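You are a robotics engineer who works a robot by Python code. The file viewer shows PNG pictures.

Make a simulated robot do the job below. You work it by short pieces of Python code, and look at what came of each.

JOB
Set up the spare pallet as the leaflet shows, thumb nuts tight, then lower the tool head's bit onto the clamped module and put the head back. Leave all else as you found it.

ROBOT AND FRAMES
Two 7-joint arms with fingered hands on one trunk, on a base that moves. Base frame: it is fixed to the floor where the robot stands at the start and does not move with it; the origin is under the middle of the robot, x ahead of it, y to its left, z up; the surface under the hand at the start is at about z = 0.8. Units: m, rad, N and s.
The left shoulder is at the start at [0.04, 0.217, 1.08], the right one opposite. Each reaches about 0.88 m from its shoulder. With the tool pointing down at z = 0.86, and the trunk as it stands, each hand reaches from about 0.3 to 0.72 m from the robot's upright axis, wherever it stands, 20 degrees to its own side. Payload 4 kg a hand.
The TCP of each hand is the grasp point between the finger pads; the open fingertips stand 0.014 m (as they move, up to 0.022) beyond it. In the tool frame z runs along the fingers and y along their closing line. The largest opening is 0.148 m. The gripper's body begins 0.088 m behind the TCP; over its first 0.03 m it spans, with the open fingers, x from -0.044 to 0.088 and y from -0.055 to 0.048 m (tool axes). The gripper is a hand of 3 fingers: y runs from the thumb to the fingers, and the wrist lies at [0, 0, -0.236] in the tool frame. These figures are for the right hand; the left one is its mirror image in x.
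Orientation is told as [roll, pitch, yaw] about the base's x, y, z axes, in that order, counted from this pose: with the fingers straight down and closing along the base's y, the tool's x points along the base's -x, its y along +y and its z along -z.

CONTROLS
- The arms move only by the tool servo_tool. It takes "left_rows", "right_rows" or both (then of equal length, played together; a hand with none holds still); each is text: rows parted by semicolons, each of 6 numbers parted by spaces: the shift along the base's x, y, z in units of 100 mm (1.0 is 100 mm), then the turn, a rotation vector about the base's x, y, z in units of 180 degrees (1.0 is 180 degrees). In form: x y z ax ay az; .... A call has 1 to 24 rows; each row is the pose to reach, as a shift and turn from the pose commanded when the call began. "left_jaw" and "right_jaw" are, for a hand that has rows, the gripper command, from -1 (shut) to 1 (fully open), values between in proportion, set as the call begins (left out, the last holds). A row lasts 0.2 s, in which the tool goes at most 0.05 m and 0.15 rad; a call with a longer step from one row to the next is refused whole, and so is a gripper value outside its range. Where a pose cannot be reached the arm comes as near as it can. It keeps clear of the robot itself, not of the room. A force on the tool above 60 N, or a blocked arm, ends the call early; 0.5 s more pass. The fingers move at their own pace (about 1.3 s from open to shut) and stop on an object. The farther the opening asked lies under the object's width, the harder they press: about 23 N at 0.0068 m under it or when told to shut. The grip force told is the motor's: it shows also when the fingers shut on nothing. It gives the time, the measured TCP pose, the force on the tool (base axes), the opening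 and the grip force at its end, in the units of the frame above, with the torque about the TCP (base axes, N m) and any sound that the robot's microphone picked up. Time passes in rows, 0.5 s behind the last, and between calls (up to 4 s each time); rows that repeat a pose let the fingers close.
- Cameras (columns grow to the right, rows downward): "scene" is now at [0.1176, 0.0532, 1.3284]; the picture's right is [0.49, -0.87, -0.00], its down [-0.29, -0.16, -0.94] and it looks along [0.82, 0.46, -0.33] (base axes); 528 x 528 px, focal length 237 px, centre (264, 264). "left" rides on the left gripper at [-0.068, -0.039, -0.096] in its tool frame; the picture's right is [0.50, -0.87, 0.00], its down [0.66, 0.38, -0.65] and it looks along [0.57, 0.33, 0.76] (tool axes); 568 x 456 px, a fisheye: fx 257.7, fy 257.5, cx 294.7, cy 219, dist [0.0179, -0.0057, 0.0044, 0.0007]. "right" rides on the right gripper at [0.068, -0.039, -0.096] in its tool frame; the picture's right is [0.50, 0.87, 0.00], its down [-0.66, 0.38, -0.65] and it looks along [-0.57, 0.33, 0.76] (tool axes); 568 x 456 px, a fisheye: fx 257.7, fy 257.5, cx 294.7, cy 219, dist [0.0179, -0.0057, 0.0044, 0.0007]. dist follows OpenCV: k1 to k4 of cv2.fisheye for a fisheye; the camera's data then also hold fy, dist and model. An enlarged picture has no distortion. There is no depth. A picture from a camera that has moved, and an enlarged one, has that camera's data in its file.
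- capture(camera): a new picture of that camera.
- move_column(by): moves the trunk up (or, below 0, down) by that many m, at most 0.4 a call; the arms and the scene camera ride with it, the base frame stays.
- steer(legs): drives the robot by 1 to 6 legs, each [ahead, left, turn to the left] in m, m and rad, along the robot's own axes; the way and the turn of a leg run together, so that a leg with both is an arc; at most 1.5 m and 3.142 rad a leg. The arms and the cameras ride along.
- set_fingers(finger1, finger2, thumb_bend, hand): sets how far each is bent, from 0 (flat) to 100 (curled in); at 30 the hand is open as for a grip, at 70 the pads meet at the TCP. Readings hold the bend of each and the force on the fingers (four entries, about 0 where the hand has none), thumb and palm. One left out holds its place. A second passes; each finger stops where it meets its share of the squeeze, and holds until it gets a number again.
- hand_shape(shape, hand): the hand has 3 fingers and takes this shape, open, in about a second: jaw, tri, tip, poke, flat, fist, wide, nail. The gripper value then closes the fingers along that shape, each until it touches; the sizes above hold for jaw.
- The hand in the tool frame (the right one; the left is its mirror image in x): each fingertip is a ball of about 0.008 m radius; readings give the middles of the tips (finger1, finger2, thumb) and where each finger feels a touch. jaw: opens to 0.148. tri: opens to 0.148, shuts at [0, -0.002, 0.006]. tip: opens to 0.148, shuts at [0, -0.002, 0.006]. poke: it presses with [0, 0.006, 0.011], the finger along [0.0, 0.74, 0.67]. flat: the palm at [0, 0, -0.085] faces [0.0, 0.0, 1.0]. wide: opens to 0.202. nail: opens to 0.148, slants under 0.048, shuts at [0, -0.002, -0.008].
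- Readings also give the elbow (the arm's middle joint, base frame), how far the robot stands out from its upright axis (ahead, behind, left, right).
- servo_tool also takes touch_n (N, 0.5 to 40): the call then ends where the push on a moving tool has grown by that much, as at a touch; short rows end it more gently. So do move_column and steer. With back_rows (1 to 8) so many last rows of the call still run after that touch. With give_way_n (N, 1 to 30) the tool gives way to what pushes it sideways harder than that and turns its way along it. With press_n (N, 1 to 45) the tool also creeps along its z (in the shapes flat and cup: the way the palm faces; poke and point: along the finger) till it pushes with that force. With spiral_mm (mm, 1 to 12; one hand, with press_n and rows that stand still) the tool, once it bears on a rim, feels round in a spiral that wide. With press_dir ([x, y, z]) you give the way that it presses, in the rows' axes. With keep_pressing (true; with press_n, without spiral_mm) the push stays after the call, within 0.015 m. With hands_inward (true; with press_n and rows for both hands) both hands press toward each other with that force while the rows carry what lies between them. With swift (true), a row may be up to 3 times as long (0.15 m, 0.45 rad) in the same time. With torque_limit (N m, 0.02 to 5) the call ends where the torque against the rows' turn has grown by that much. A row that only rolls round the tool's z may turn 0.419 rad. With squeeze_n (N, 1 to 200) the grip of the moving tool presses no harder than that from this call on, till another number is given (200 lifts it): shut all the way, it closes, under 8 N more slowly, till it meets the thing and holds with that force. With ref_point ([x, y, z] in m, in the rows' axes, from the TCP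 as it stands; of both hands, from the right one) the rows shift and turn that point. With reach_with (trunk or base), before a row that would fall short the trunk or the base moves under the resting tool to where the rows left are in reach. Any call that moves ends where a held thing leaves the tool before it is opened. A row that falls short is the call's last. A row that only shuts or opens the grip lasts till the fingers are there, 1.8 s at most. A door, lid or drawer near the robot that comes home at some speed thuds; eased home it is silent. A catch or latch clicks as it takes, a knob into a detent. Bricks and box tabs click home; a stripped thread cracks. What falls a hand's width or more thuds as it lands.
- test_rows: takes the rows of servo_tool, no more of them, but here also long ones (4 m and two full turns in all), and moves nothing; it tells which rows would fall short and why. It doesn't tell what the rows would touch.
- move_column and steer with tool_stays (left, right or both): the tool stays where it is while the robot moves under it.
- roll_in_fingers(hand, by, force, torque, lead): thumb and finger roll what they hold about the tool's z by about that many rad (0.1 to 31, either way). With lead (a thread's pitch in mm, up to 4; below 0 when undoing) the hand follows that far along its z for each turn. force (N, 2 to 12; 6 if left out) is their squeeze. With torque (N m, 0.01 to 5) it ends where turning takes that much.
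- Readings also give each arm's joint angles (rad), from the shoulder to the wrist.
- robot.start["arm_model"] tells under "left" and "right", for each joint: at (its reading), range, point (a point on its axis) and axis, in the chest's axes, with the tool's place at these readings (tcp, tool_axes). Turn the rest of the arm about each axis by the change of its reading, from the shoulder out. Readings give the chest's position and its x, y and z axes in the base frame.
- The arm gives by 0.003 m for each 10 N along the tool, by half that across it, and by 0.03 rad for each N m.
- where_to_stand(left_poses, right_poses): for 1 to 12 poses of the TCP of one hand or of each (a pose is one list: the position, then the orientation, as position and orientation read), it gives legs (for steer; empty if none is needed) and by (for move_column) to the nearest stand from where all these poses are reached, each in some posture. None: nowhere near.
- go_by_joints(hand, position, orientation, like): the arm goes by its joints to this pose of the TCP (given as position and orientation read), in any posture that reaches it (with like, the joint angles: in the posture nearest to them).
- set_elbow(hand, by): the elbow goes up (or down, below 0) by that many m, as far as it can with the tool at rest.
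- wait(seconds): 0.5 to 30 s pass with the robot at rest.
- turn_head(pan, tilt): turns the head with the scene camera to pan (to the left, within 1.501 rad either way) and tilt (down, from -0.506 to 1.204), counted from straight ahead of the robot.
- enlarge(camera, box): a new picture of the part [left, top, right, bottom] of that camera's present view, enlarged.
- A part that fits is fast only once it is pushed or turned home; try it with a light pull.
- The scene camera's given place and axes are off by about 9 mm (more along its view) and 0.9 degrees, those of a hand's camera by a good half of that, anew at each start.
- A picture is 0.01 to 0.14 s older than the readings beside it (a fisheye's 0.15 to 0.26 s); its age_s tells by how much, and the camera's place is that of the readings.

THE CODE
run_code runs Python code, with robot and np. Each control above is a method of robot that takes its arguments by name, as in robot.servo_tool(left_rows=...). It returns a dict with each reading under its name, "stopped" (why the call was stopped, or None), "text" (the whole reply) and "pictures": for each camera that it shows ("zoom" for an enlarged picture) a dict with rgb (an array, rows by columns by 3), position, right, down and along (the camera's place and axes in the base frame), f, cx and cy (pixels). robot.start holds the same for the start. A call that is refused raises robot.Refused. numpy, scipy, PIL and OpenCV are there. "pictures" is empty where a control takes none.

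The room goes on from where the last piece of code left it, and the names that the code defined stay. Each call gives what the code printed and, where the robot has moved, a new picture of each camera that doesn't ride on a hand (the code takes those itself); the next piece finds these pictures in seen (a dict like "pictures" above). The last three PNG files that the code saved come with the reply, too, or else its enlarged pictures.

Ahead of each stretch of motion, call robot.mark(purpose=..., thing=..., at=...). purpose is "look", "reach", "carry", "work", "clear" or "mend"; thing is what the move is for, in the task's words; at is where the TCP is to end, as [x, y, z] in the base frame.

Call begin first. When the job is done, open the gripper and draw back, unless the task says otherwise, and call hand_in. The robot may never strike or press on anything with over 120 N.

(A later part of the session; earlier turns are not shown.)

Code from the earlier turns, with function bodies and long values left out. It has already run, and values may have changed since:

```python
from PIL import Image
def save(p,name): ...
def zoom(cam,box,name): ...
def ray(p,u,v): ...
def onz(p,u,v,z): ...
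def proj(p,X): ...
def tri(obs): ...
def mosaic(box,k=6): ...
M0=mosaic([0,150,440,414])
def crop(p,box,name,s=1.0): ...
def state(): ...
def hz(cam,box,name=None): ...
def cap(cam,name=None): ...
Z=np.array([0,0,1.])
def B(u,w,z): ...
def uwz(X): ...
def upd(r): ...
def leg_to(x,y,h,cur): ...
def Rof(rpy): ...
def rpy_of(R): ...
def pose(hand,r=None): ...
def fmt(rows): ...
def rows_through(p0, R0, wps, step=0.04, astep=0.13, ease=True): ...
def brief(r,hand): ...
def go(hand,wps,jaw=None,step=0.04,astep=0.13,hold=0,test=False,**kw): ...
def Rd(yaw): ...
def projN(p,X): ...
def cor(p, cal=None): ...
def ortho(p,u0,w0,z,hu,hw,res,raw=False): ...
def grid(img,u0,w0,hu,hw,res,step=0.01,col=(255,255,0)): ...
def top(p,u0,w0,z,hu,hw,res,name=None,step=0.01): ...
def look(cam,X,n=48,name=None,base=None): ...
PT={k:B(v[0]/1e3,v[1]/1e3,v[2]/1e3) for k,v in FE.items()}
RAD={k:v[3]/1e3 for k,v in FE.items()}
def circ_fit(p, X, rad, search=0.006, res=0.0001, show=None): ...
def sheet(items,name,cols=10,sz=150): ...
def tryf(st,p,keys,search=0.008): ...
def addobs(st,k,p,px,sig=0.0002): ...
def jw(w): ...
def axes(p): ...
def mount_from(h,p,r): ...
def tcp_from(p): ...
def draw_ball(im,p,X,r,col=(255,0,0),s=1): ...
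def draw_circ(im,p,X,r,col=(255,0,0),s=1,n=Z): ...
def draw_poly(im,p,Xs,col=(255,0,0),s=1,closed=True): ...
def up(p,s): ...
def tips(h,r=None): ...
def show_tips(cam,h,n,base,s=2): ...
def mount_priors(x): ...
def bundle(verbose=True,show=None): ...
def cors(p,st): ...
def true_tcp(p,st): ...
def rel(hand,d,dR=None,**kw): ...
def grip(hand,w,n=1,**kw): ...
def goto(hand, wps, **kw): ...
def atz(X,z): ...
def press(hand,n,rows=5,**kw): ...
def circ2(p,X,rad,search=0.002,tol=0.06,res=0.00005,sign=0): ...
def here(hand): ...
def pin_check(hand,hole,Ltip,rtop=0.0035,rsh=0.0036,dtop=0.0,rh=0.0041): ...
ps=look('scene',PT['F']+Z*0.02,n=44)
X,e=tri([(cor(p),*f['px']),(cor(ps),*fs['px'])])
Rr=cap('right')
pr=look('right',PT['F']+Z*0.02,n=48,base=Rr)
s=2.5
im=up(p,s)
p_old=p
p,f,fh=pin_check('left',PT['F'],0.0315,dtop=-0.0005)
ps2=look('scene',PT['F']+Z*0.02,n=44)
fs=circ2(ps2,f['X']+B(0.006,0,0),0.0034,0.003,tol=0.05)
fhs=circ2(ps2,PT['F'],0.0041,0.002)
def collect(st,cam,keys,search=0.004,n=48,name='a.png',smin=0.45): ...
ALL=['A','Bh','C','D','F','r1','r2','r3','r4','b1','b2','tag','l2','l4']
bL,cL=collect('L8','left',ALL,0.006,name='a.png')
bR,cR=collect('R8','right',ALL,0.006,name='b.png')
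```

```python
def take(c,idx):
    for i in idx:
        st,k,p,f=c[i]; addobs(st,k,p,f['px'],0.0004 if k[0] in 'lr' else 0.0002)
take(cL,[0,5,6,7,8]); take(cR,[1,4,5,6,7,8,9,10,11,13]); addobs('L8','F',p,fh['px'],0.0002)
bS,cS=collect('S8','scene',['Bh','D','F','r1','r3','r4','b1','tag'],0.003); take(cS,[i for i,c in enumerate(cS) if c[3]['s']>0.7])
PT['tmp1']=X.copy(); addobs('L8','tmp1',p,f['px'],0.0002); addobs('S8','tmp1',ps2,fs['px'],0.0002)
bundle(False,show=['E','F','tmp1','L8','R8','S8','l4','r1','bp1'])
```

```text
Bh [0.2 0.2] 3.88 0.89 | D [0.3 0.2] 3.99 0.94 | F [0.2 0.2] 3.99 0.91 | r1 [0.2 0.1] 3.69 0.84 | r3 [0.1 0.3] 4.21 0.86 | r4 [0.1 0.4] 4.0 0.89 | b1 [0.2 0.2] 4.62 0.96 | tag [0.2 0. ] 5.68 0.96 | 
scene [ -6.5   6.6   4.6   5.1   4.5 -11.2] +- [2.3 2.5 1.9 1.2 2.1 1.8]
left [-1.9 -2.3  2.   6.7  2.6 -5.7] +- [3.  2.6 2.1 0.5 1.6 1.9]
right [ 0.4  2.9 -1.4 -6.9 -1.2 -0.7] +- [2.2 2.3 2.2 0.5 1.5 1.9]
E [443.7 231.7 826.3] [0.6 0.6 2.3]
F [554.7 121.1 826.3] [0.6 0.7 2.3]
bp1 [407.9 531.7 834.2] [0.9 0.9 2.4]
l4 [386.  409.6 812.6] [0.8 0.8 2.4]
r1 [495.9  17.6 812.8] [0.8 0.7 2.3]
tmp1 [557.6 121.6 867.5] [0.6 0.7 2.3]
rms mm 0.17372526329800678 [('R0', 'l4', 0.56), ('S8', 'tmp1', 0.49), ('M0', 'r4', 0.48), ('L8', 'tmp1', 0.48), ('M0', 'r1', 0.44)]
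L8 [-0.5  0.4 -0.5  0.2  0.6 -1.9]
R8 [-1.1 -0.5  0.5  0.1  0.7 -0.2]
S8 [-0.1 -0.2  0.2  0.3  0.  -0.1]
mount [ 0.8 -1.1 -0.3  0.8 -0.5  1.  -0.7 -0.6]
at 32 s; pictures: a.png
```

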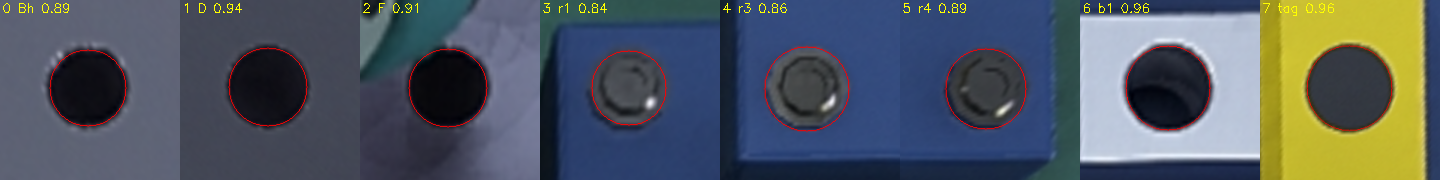

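```python
t,R=here('left'); a=t+B(-0.0022,0.0,0)
robot.mark(purpose='work',thing='second brass locating pin into its hole',at=list(atz(a,0.847)))
r=goto('left',[(atz(a,t[2]-0.003),None),(atz(a,0.843),None,0.003)],touch_n=6)
p=look('left',PT['F']+Z*0.01,n=48,name='a.png'); pr=look('right',PT['F']+Z*0.015,n=40,name='b.png')
```

```text
t 34.3 stop: stopped in row 8 (left hand): the force on the tool changed by as much as was asked; the commanded pose now lies on the row's line, as far along as the tool got | left uwz [0.5535 0.1212 0.852 ] rpy [0.003, 0.0, -0.22] F [-1.0, -0.8, -1.4] M [-0.04, 0.04, 0.0] w 0.0075 g 20.0 ff [20.9, 17.7, 0.0, 0.1, 19.0, 0.1]
    ["left joints allow a turn about the tool's z of: [2.269, -4.189]", "stopped in row 8 (left hand): the force on the tool changed by as much as was asked; the commanded pose now lies on the row's line, as far along as the tool got"]
   cam-tcp [553.5 120.5 852. ] [ 0.0036 -0.0002  0.0019] aim [552.9 121.  843. ]
at 34 s; pictures: scene, a.png, b.png
```

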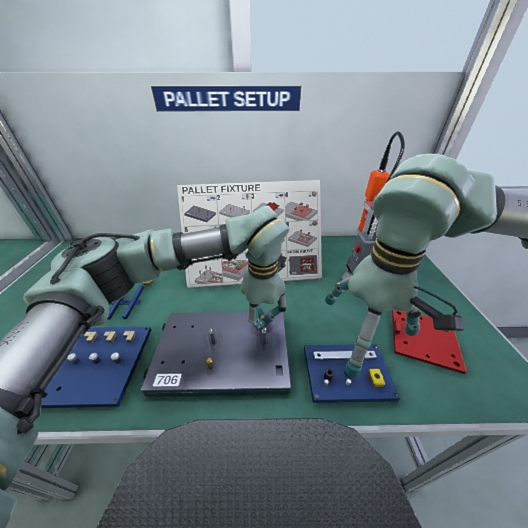

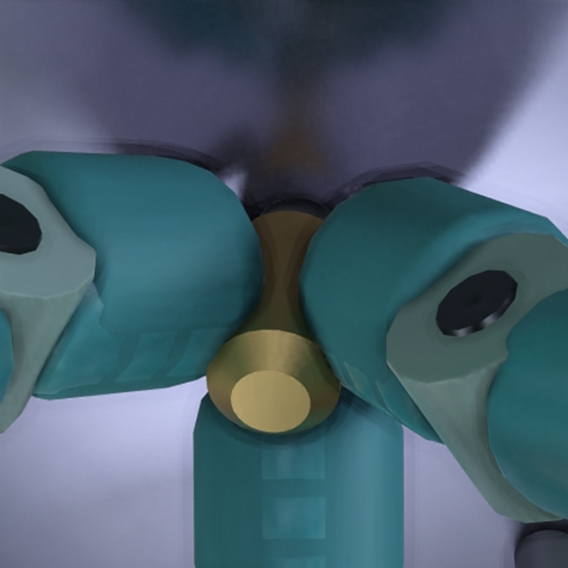

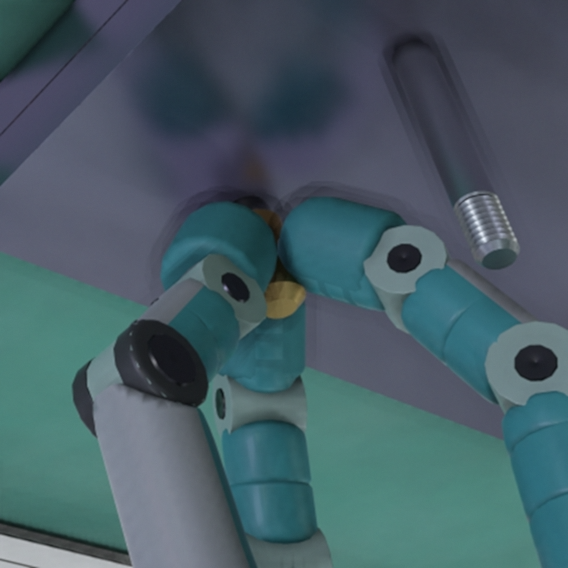

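```python
r=press('left',16,6)
p=look('left',PT['F']+Z*0.01,n=48,name='a.png'); pr=look('right',PT['F']+Z*0.015,n=30,name='b.png')
```

```text
t 35.8 stop: None | left uwz [0.5533 0.121  0.8454] rpy [0.0, -0.005, -0.22] F [-1.6, -0.9, 14.3] M [0.0, 0.02, -0.04] w 0.0078 g 20.1 ff [21.9, 19.8, 0.1, 0.0, 21.2, 0.1]
    ["left joints allow a turn about the tool's z of: [2.269, -4.189]", 'heard: snap']
   cam-tcp [553.8 120.3 845.3] [ 0.0004 -0.0053  0.0012] meanF [-0.79, -0.98, 9.47]
at 36 s; pictures: scene, a.png, b.png
```

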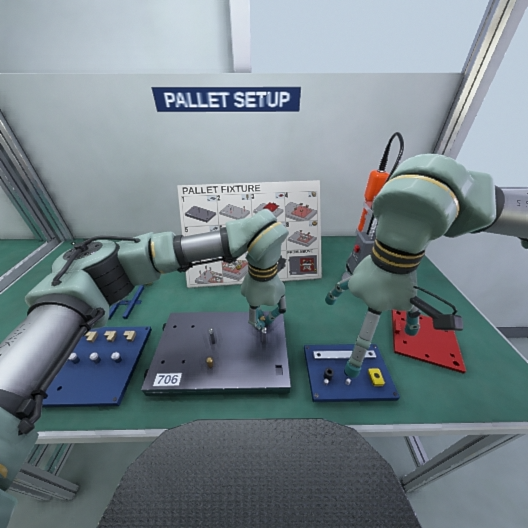

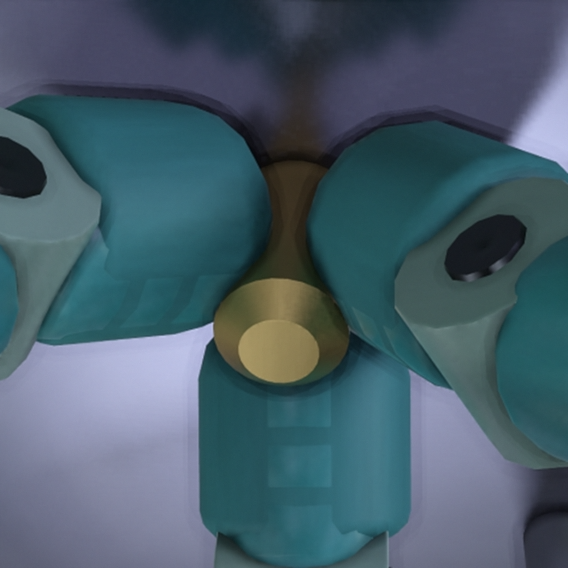

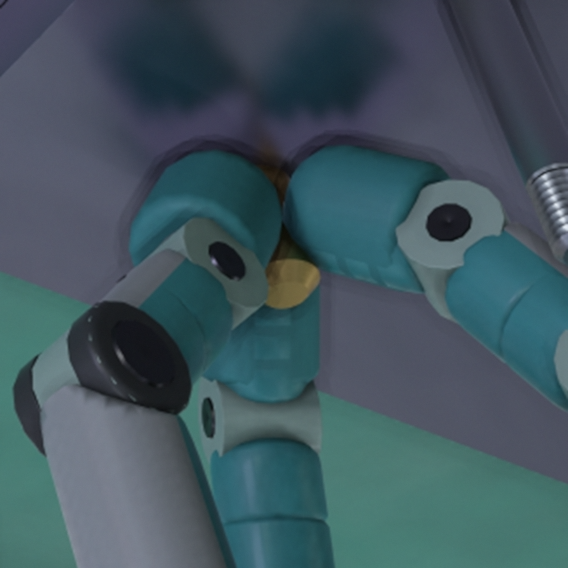

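```python
t,R=here('left')
robot.mark(purpose='clear',thing='second brass locating pin',at=list(atz(t,0.9)))
r=grip('left',0.03)
p=look('left',PT['F']+Z*0.01,n=48,name='a.png'); pr=look('right',PT['F']+Z*0.015,n=30,name='b.png')
```

```text
t 38.2 stop: None | left uwz [0.5527 0.1203 0.8469] rpy [0.002, -0.005, -0.22] F [-0.2, 0.8, -0.3] M [-0.02, 0.02, -0.02] w 0.0291 g 0.1 ff [0.0, 0.0, 0.1, 0.1, 0.0, 0.1]
    ["left joints allow a turn about the tool's z of: [2.269, -4.189]"]
   tips [[-0.0209, 0.0115, 0.0064], [0.0203, 0.0122, 0.0063], [0.0007, -0.0238, 0.0057]]
at 38 s; pictures: scene, a.png, b.png
```

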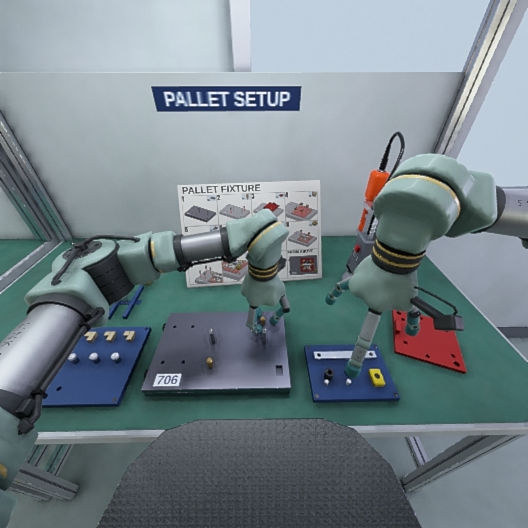

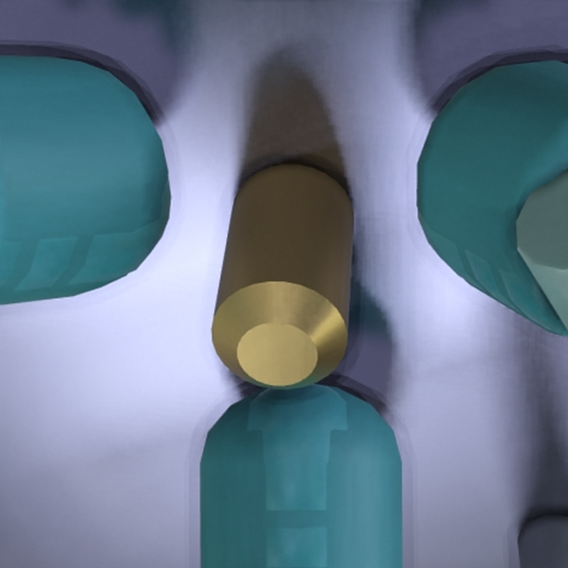

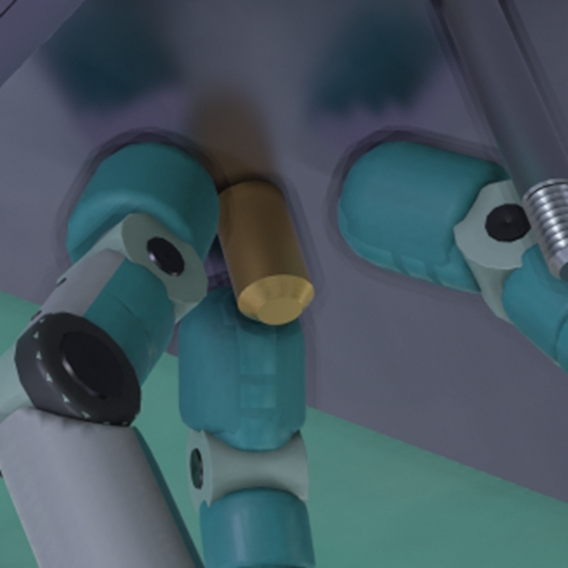

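```python
t,R=here('left')
r=goto('left',[(atz(t,0.865),None,0.018),(atz(t,0.905),None)])
tg=atz(PT['E'],0.872)
robot.mark(purpose='mend',thing='first brass locating pin',at=list(atz(tg,0.853)))
r=goto('left',[(atz(tg,0.905)+B(0.008,-0.008,0),Rd(0),0.04),(tg,None,0.018)])
p=look('left',PT['E']+Z*0.02,n=48,name='a.png'); ps=look('scene',PT['E']+Z*0.02,n=44,name='b.png')
f=circ2(p,atz(PT['E'],0.854),0.0034,0.004); fs=circ2(ps,atz(PT['E'],0.854),0.0034,0.004)
print(uwz(f['X'])*1e3,f['s'],uwz(fs['X'])*1e3,fs['s'])
X,e=tri([(cor(p),*f['px']),(cor(ps),*fs['px'])]); print(uwz(X)*1e3,e)
```

```text
t 39.3 stop: None | left uwz [0.5542 0.1222 0.8976] rpy [0.002, -0.005, -0.22] F [-0.6, -0.6, -0.4] M [0.01, 0.02, 0.01] w 0.0292 g 0.0 ff [0.0, 0.0, 0.0, 0.0, 0.0, 0.1]
    ["left joints allow a turn about the tool's z of: [2.269, -4.189]"]
   cam-tcp [553.7 121.7 897. ] [ 0.002  -0.0055  0.0011] aim [553.5 120.  905. ]
t 41.7 stop: None | left uwz [0.4427 0.2296 0.8721] rpy [0.003, 0.005, -0.222] F [0.2, -0.1, 0.1] M [-0.02, 0.01, 0.01] w 0.0292 g 0.1 ff [0.1, 0.1, 0.0, 0.0, 0.0, 0.1]
    ["left joints allow a turn about the tool's z of: [2.618, -4.014]"]
   cam-tcp [442.9 229.5 871.5] [0.0029 0.0042 0.0015] aim [443.7 231.7 872. ]
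[445.7021 228.1948 854.    ] 0.7144564390182495 [444.6021 230.2948 854.    ] 0.7855755686759949
[445.0252 229.6251 852.8355] [0.0009, 0.0009]
at 42 s; pictures: scene, a.png, b.png
```

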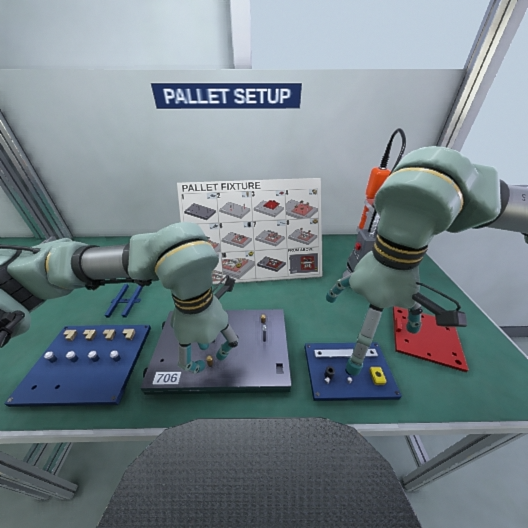

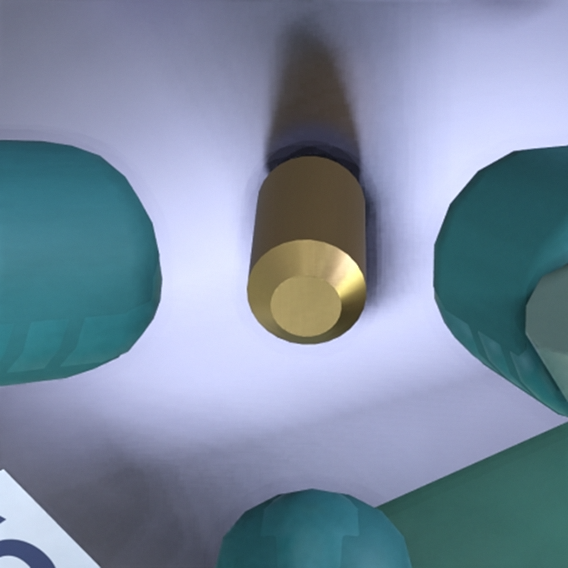

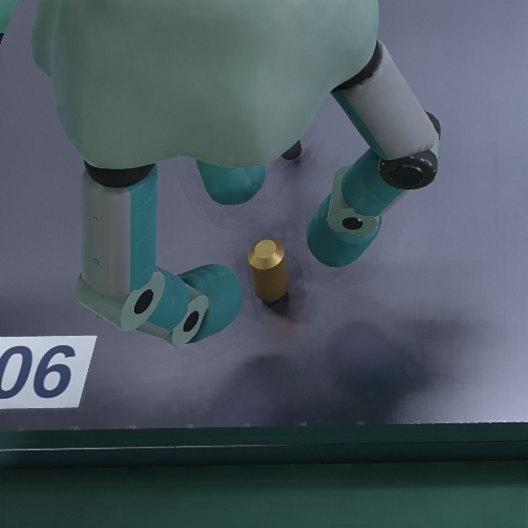

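```python
r=goto('left',[(B(0.4441,0.2308,0.8525),None,0.01)])
r=grip('left',0,squeeze_n=20)
r=press('left',16,6)
p=look('left',PT['E']+Z*0.01,n=48,name='a.png')
```

```text
t 42.5 stop: None | left uwz [0.4439 0.2314 0.8511] rpy [0.003, 0.005, -0.222] F [0.6, 0.9, 0.9] M [-0.01, 0.01, 0.01] w 0.0292 g 0.0 ff [0.0, 0.1, 0.1, 0.0, 0.0, 0.0]
    ["left joints allow a turn about the tool's z of: [2.618, -4.014]"]
   cam-tcp [443.9 231.  851. ] [0.0032 0.0044 0.0004] aim [444.1 230.8 852.5]
t 44.0 stop: None | left uwz [0.4441 0.2314 0.8507] rpy [0.003, 0.005, -0.222] F [0.0, -0.4, 0.2] M [0.01, -0.02, -0.03] w 0.007 g 14.3 ff [13.1, 12.2, 0.1, 0.0, 12.6, 0.0]
    ["left joints allow a turn about the tool's z of: [2.618, -4.014]"]
   tips [[-0.0101, 0.0055, 0.006], [0.0105, 0.0044, 0.0052], [0.0005, -0.0107, 0.0064]]
t 45.5 stop: None | left uwz [0.4437 0.2317 0.8451] rpy [0.005, -0.002, -0.219] F [-2.1, 0.4, 15.1] M [0.01, 0.03, 0.03] w 0.0079 g 19.8 ff [20.1, 21.5, 0.1, 0.0, 19.7, 0.0]
    ["left joints allow a turn about the tool's z of: [2.618, -4.014]"]
   cam-tcp [443.9 231.  844.9] [ 0.0031 -0.0016  0.0036] meanF [-0.73, -0.15, 8.66]
at 46 s; pictures: scene, a.png
```

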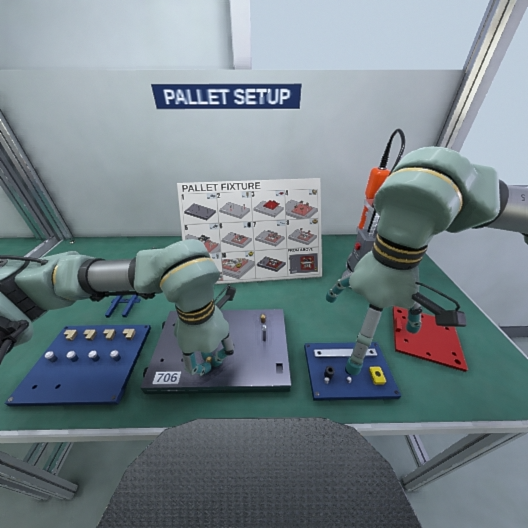

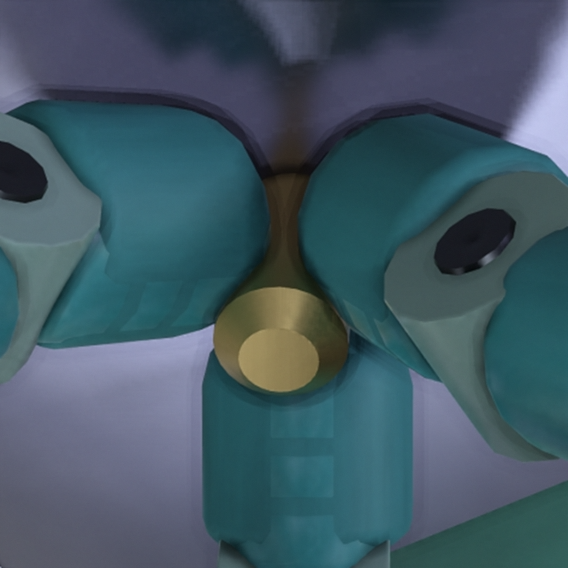

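```python
t,R=here('left')
robot.mark(purpose='clear',thing='first brass locating pin',at=list(atz(t,0.89)))
r=grip('left',0.03)
p=look('left',PT['E']+Z*0.01,n=48,name='a.png'); S9=cap('scene')
for k in ('E','F'):
    ps=look('scene',PT[k]+Z*0.012,n=44,base=S9)
    fs=circ2(ps,PT[k]+Z*0.0215,0.0034,0.004); print(k,uwz(fs['X']-PT[k])*1e3,fs['s'])
    s=6; im=up(ps,s)
    for dz,col,r_ in ((0,(0,255,0),0.006),(0.0215,(255,0,0),0.0034)): draw_circ(im,ps,PT[k]+Z*dz,r_,col,s=s)
    Image.fromarray(im).crop((1200,1200,2000,2000)).save('b.png' if k=='E' else 'c.png')
```

```text
t 48.0 stop: None | left uwz [0.4434 0.2321 0.8462] rpy [0.005, 0.0, -0.219] F [1.1, -0.6, -0.6] M [0.0, 0.04, 0.02] w 0.0302 g 0.2 ff [0.0, 0.0, 0.0, 0.0, 0.0, 0.1]
    ["left joints allow a turn about the tool's z of: [2.618, -4.014]"]
   tips [[-0.02, 0.0111, 0.0061], [0.0189, 0.0105, 0.0055], [-0.0008, -0.0221, 0.0056]]
E [ 1.375  0.525 21.5  ] 0.7556982040405273
F [ 0.875  0.525 21.5  ] 0.7782540321350098
at 48 s; pictures: scene, a.png, b.png, c.png
```

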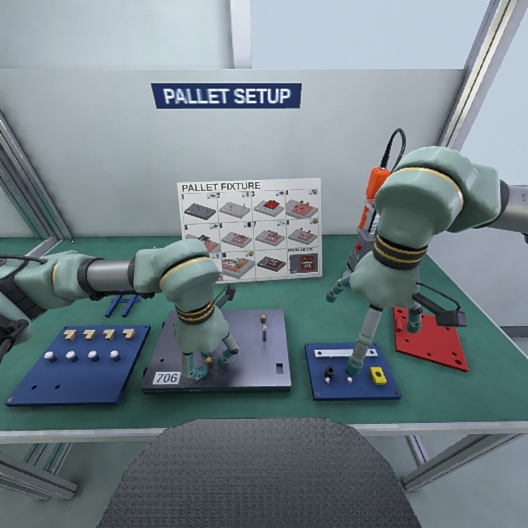

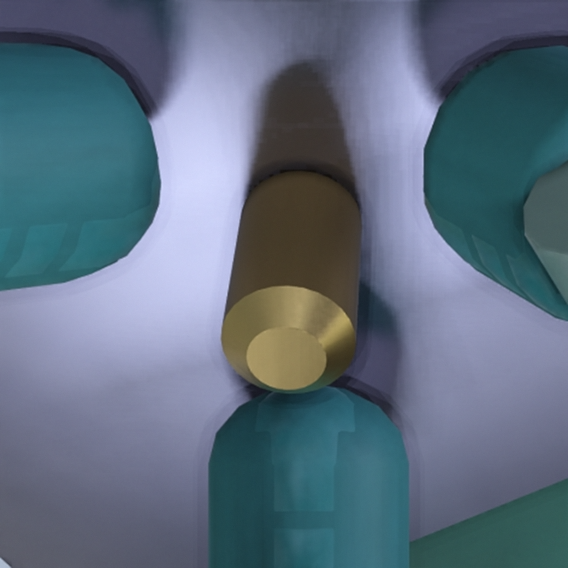

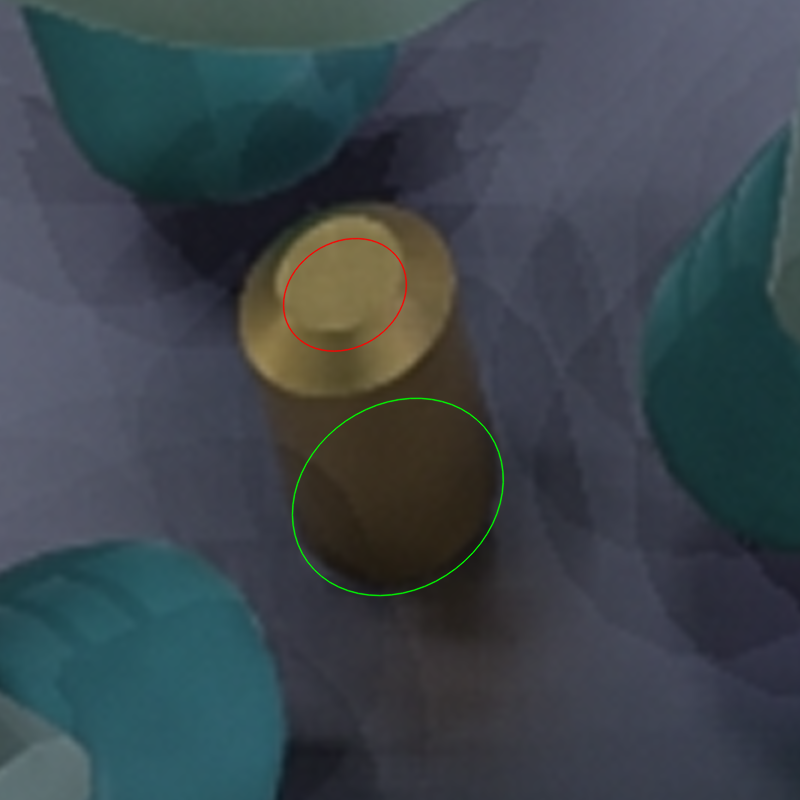

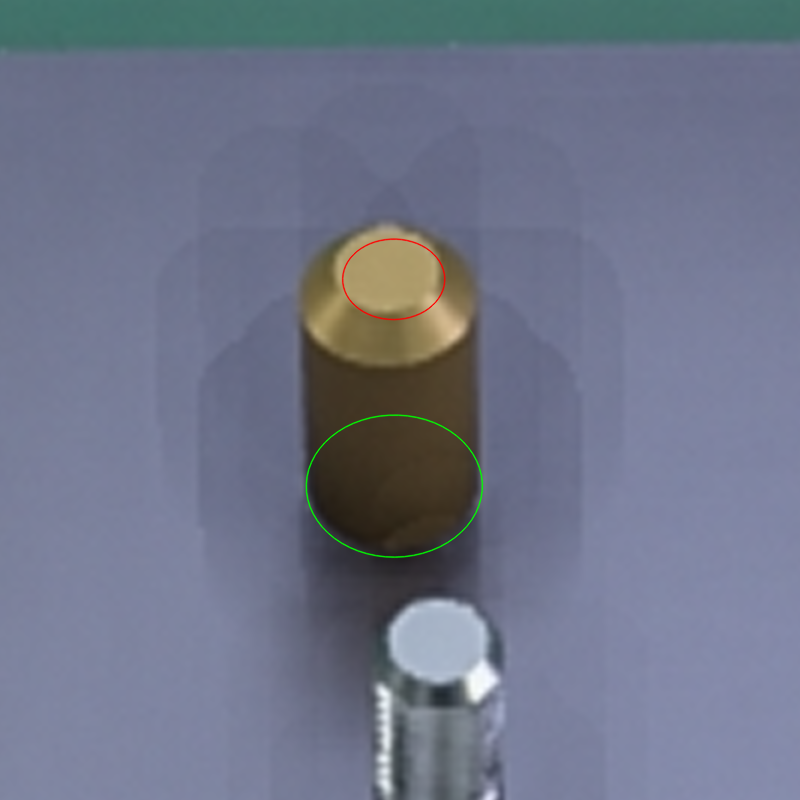

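```python
R9=cap('right')
pa=look('right',B(0.55,-0.26,0.808),n=80,base=R9,name='a.png')
top(M0,0.535,-0.255,0.808,0.1,0.11,0.0002,'b.png')
ps=look('scene',B(0.52,0.5,0.82),n=44,base=S9); Image.fromarray(up(ps,2.5)).save('c.png')
```

```text
at 48 s; pictures: a.png, b.png, c.png
```

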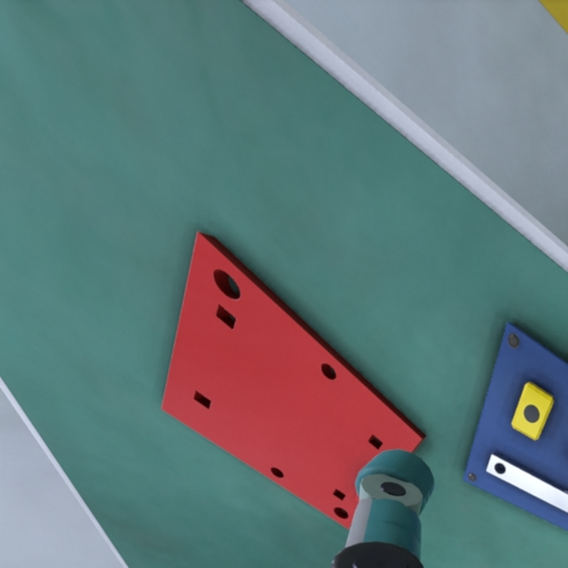

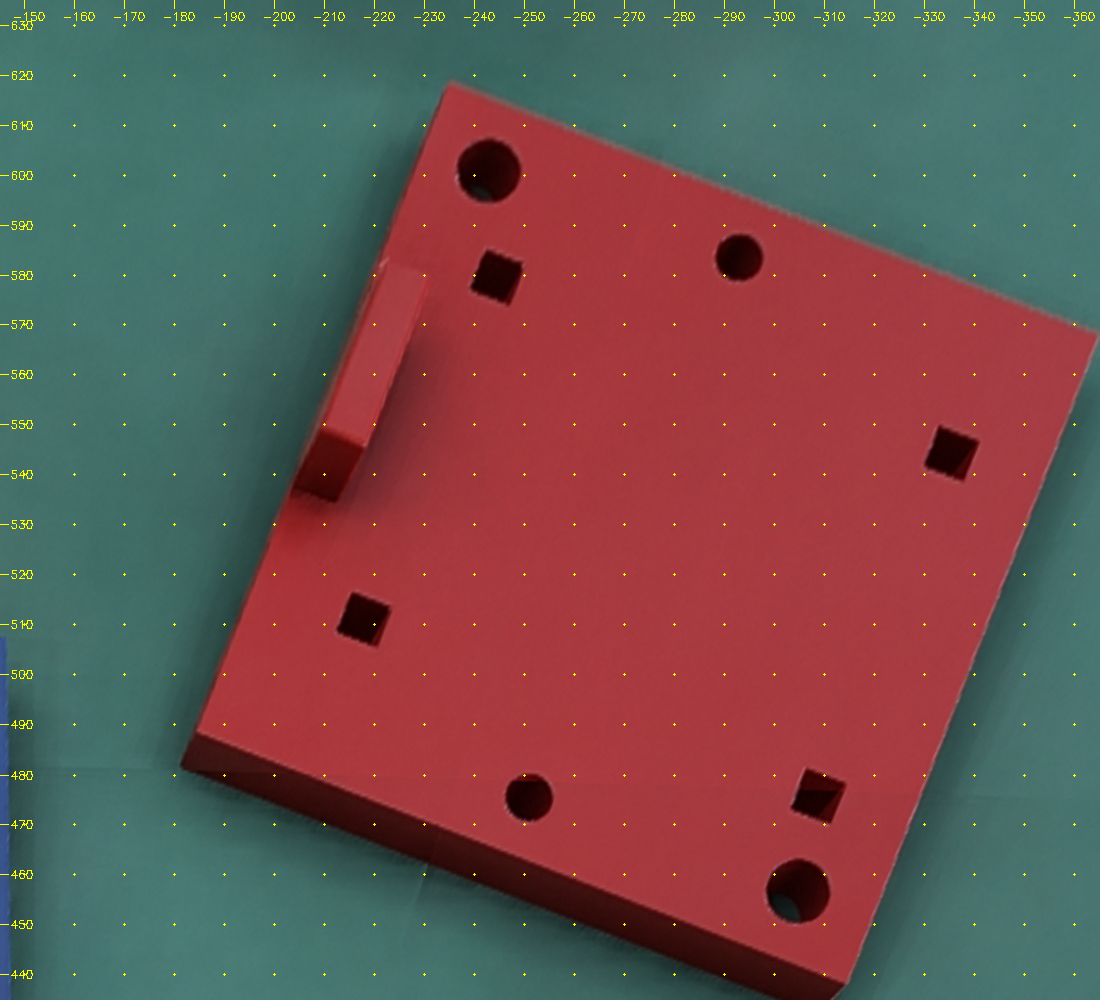

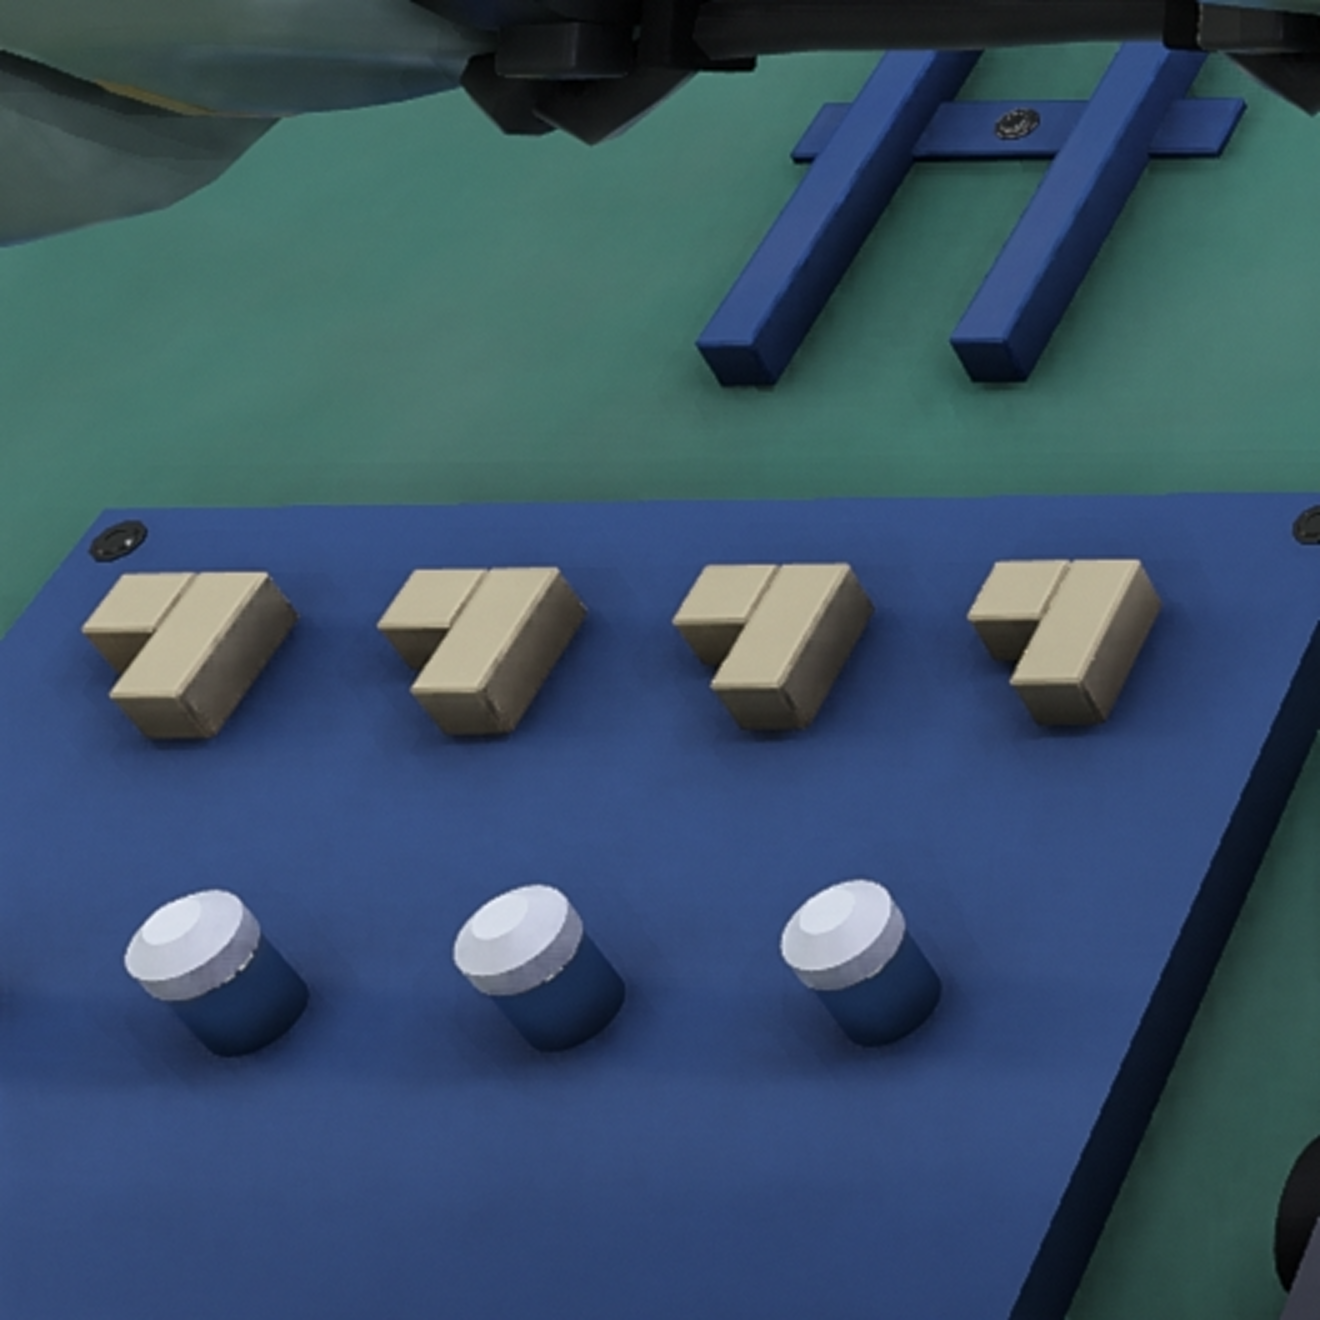

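```python
crop(M0,[1700,100,2150,800],'a.png',2)
ph=look('right',B(0.72,-0.2,0.9),n=90,base=R9); Image.fromarray(up(ph,2)).save('b.png')
ps=hz('scene',[335,125,435,300]); Image.fromarray(up(ps,2)).save('c.png')
```

```text
at 48 s; pictures: a.png, b.png, c.png
```

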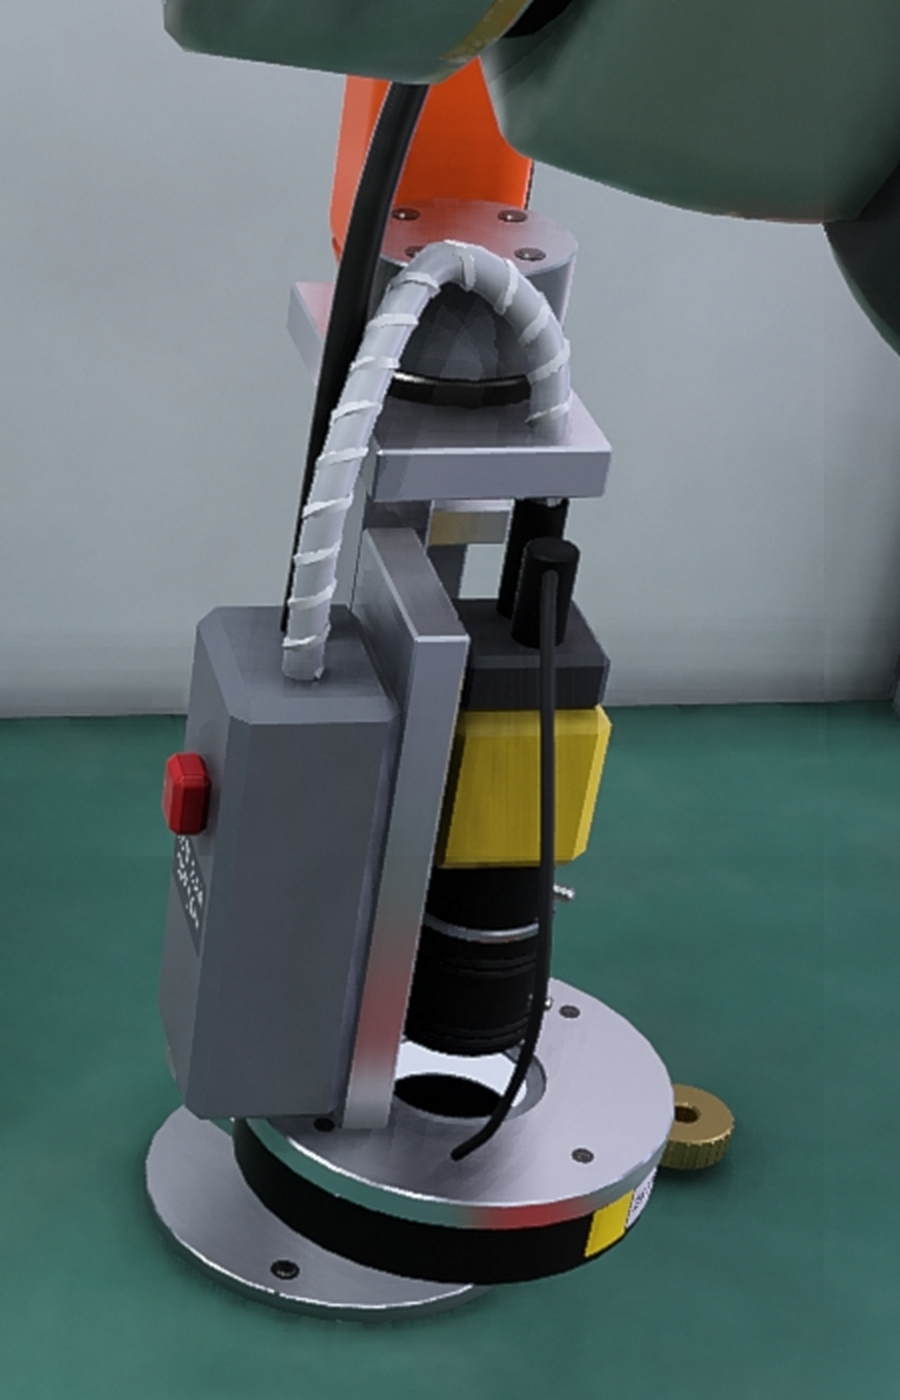

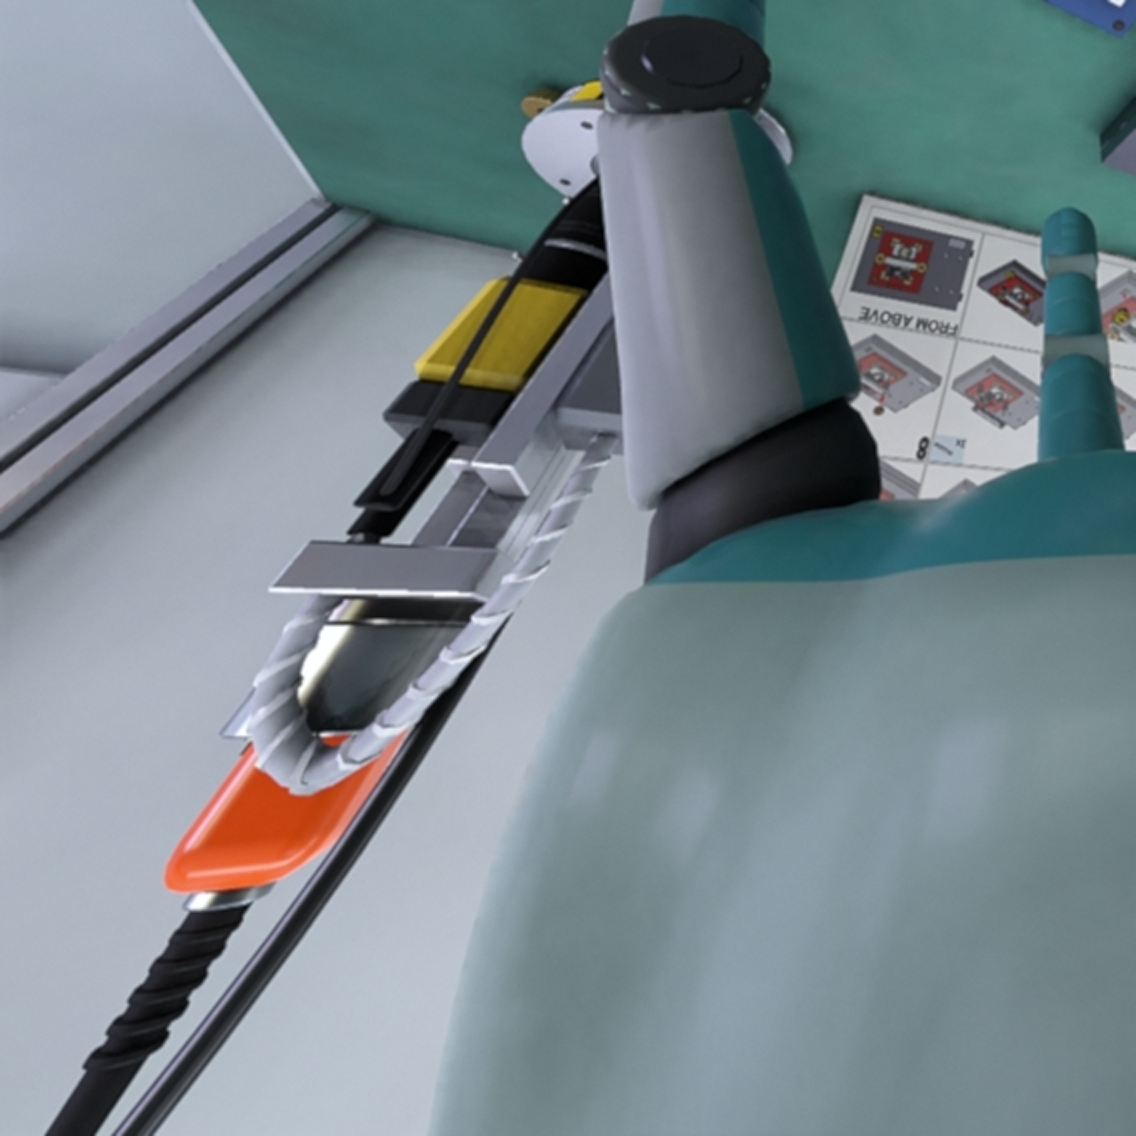

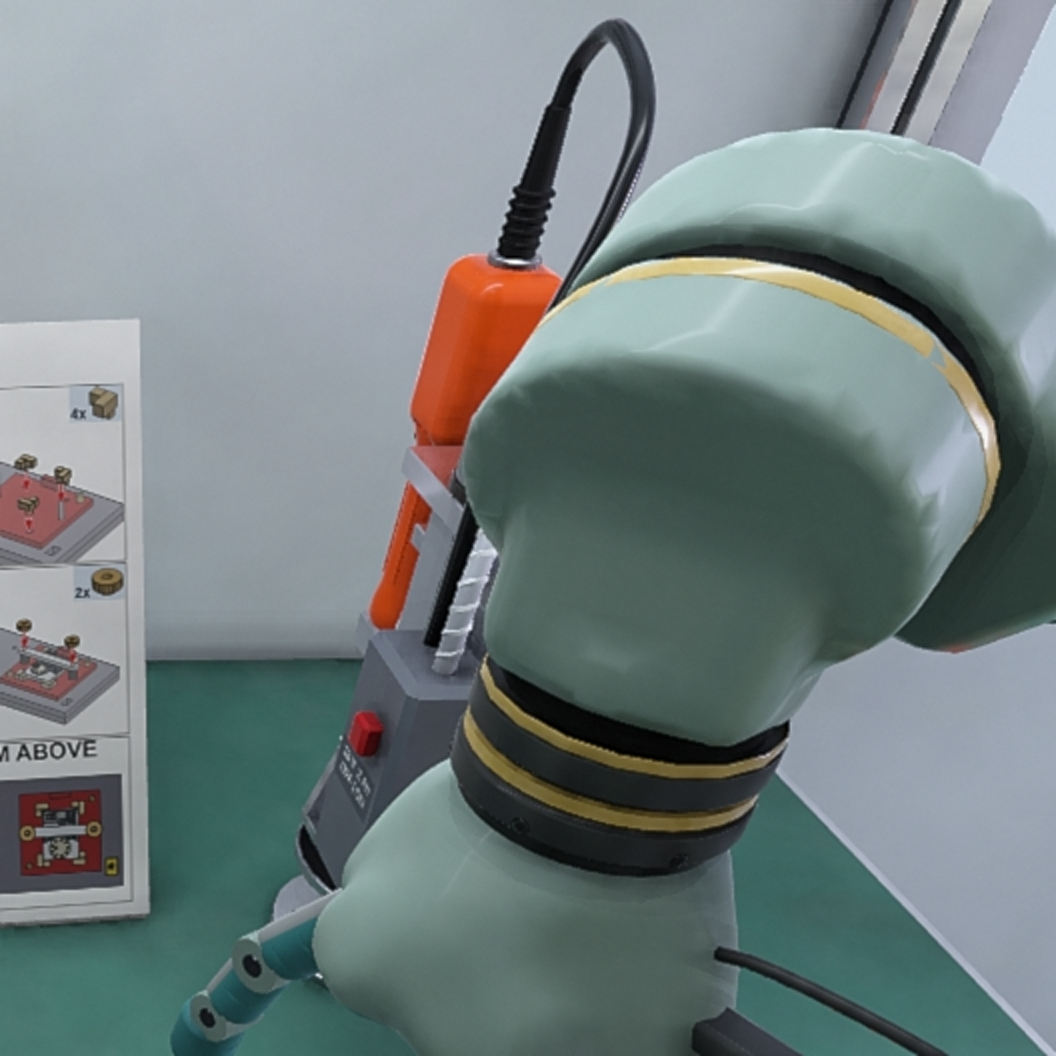

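```python
m0=lambda x,y:(cors(M0,'M0'),1700+x/2,100+y/2)
pp=lambda x,y:(cor(ph),x/2,y/2)
for n,(a,b) in dict(ring1=((583,1155),(587,125)),ring2=((569,1011),(566,182)),topFR=((611,450),(271,590)),vplate=((468,638),(471,464)),yel=((572,862),(500,280)),nut=((684,1110),(540,103))).items():
    X,e=tri([m0(*a),pp(*b)]); print(n,(uwz(X)*1e3).round(0),e)
for n,(x,y,z) in dict(baseL=(147,1165,.805),baseF=(330,1305,.805)).items():
    print(n,uwz(onz(*m0(x,y),z))*1e3)
PT.update(pF=B(0.601,-0.243,0.81),pE=B(0.4565,-0.3047,0.81),s2=B(0.5835,-0.293,0.81),s1=B(0.4755,-0.251,0.81)); RAD.update(pF=0.0064,pE=0.0064,s1=0.0047,s2=0.0047)
for k in ('pF','pE','s1','s2'):
    f0=circ2(cors(M0,'M0'),PT[k],RAD[k],0.004,res=0.0001); pr=look('right',PT[k],n=40,base=R9); fr=circ2(pr,PT[k],RAD[k],0.006,res=0.0001)
    X,e=tri([(cors(M0,'M0'),*f0['px']),(cor(pr),*fr['px'])]); print(k,uwz(f0['X'])*1e3,round(f0['r']*1e3,2),round(f0['s'],2),round(fr['s'],2),uwz(X)*1e3,e)
```

```text
ring1 [ 653. -218.  876.] [0.0007, 0.0007]
ring2 [ 711. -229.  879.] [0.0009, 0.0009]
topFR [ 688. -203. 1043.] [0.0009, 0.0009]
vplate [ 659. -170. 1013.] [0.0006, 0.0006]
yel [ 668. -205.  951.] [0.0009, 0.0009]
nut [ 773. -297.  796.] [0.0031, 0.0031]
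baseL [ 743.1809 -130.1713  805.    ]
baseF [ 681.0477 -170.476   805.    ]
pF [ 598.65 -241.75  810.  ] 6.14 0.92 0.96 [ 615.3924 -249.9677  792.8848] [0.0003, 0.0003]
pE [ 455.25 -303.35  810.  ] 6.14 0.94 0.96 [ 458.9488 -306.4279  804.1693] [0.0005, 0.0005]
s1 [ 474.1 -249.8  810. ] 4.61 0.92 0.96 [ 477.8034 -251.94    804.4783] [0.0006, 0.0006]
s2 [ 581.5 -291.7  810. ] 4.51 0.93 0.96 [ 591.6149 -297.9586  799.1889] [0.0002, 0.0002]
at 48 s; pictures: 276_zoom.png, 277_zoom.png, 278_zoom.png
```

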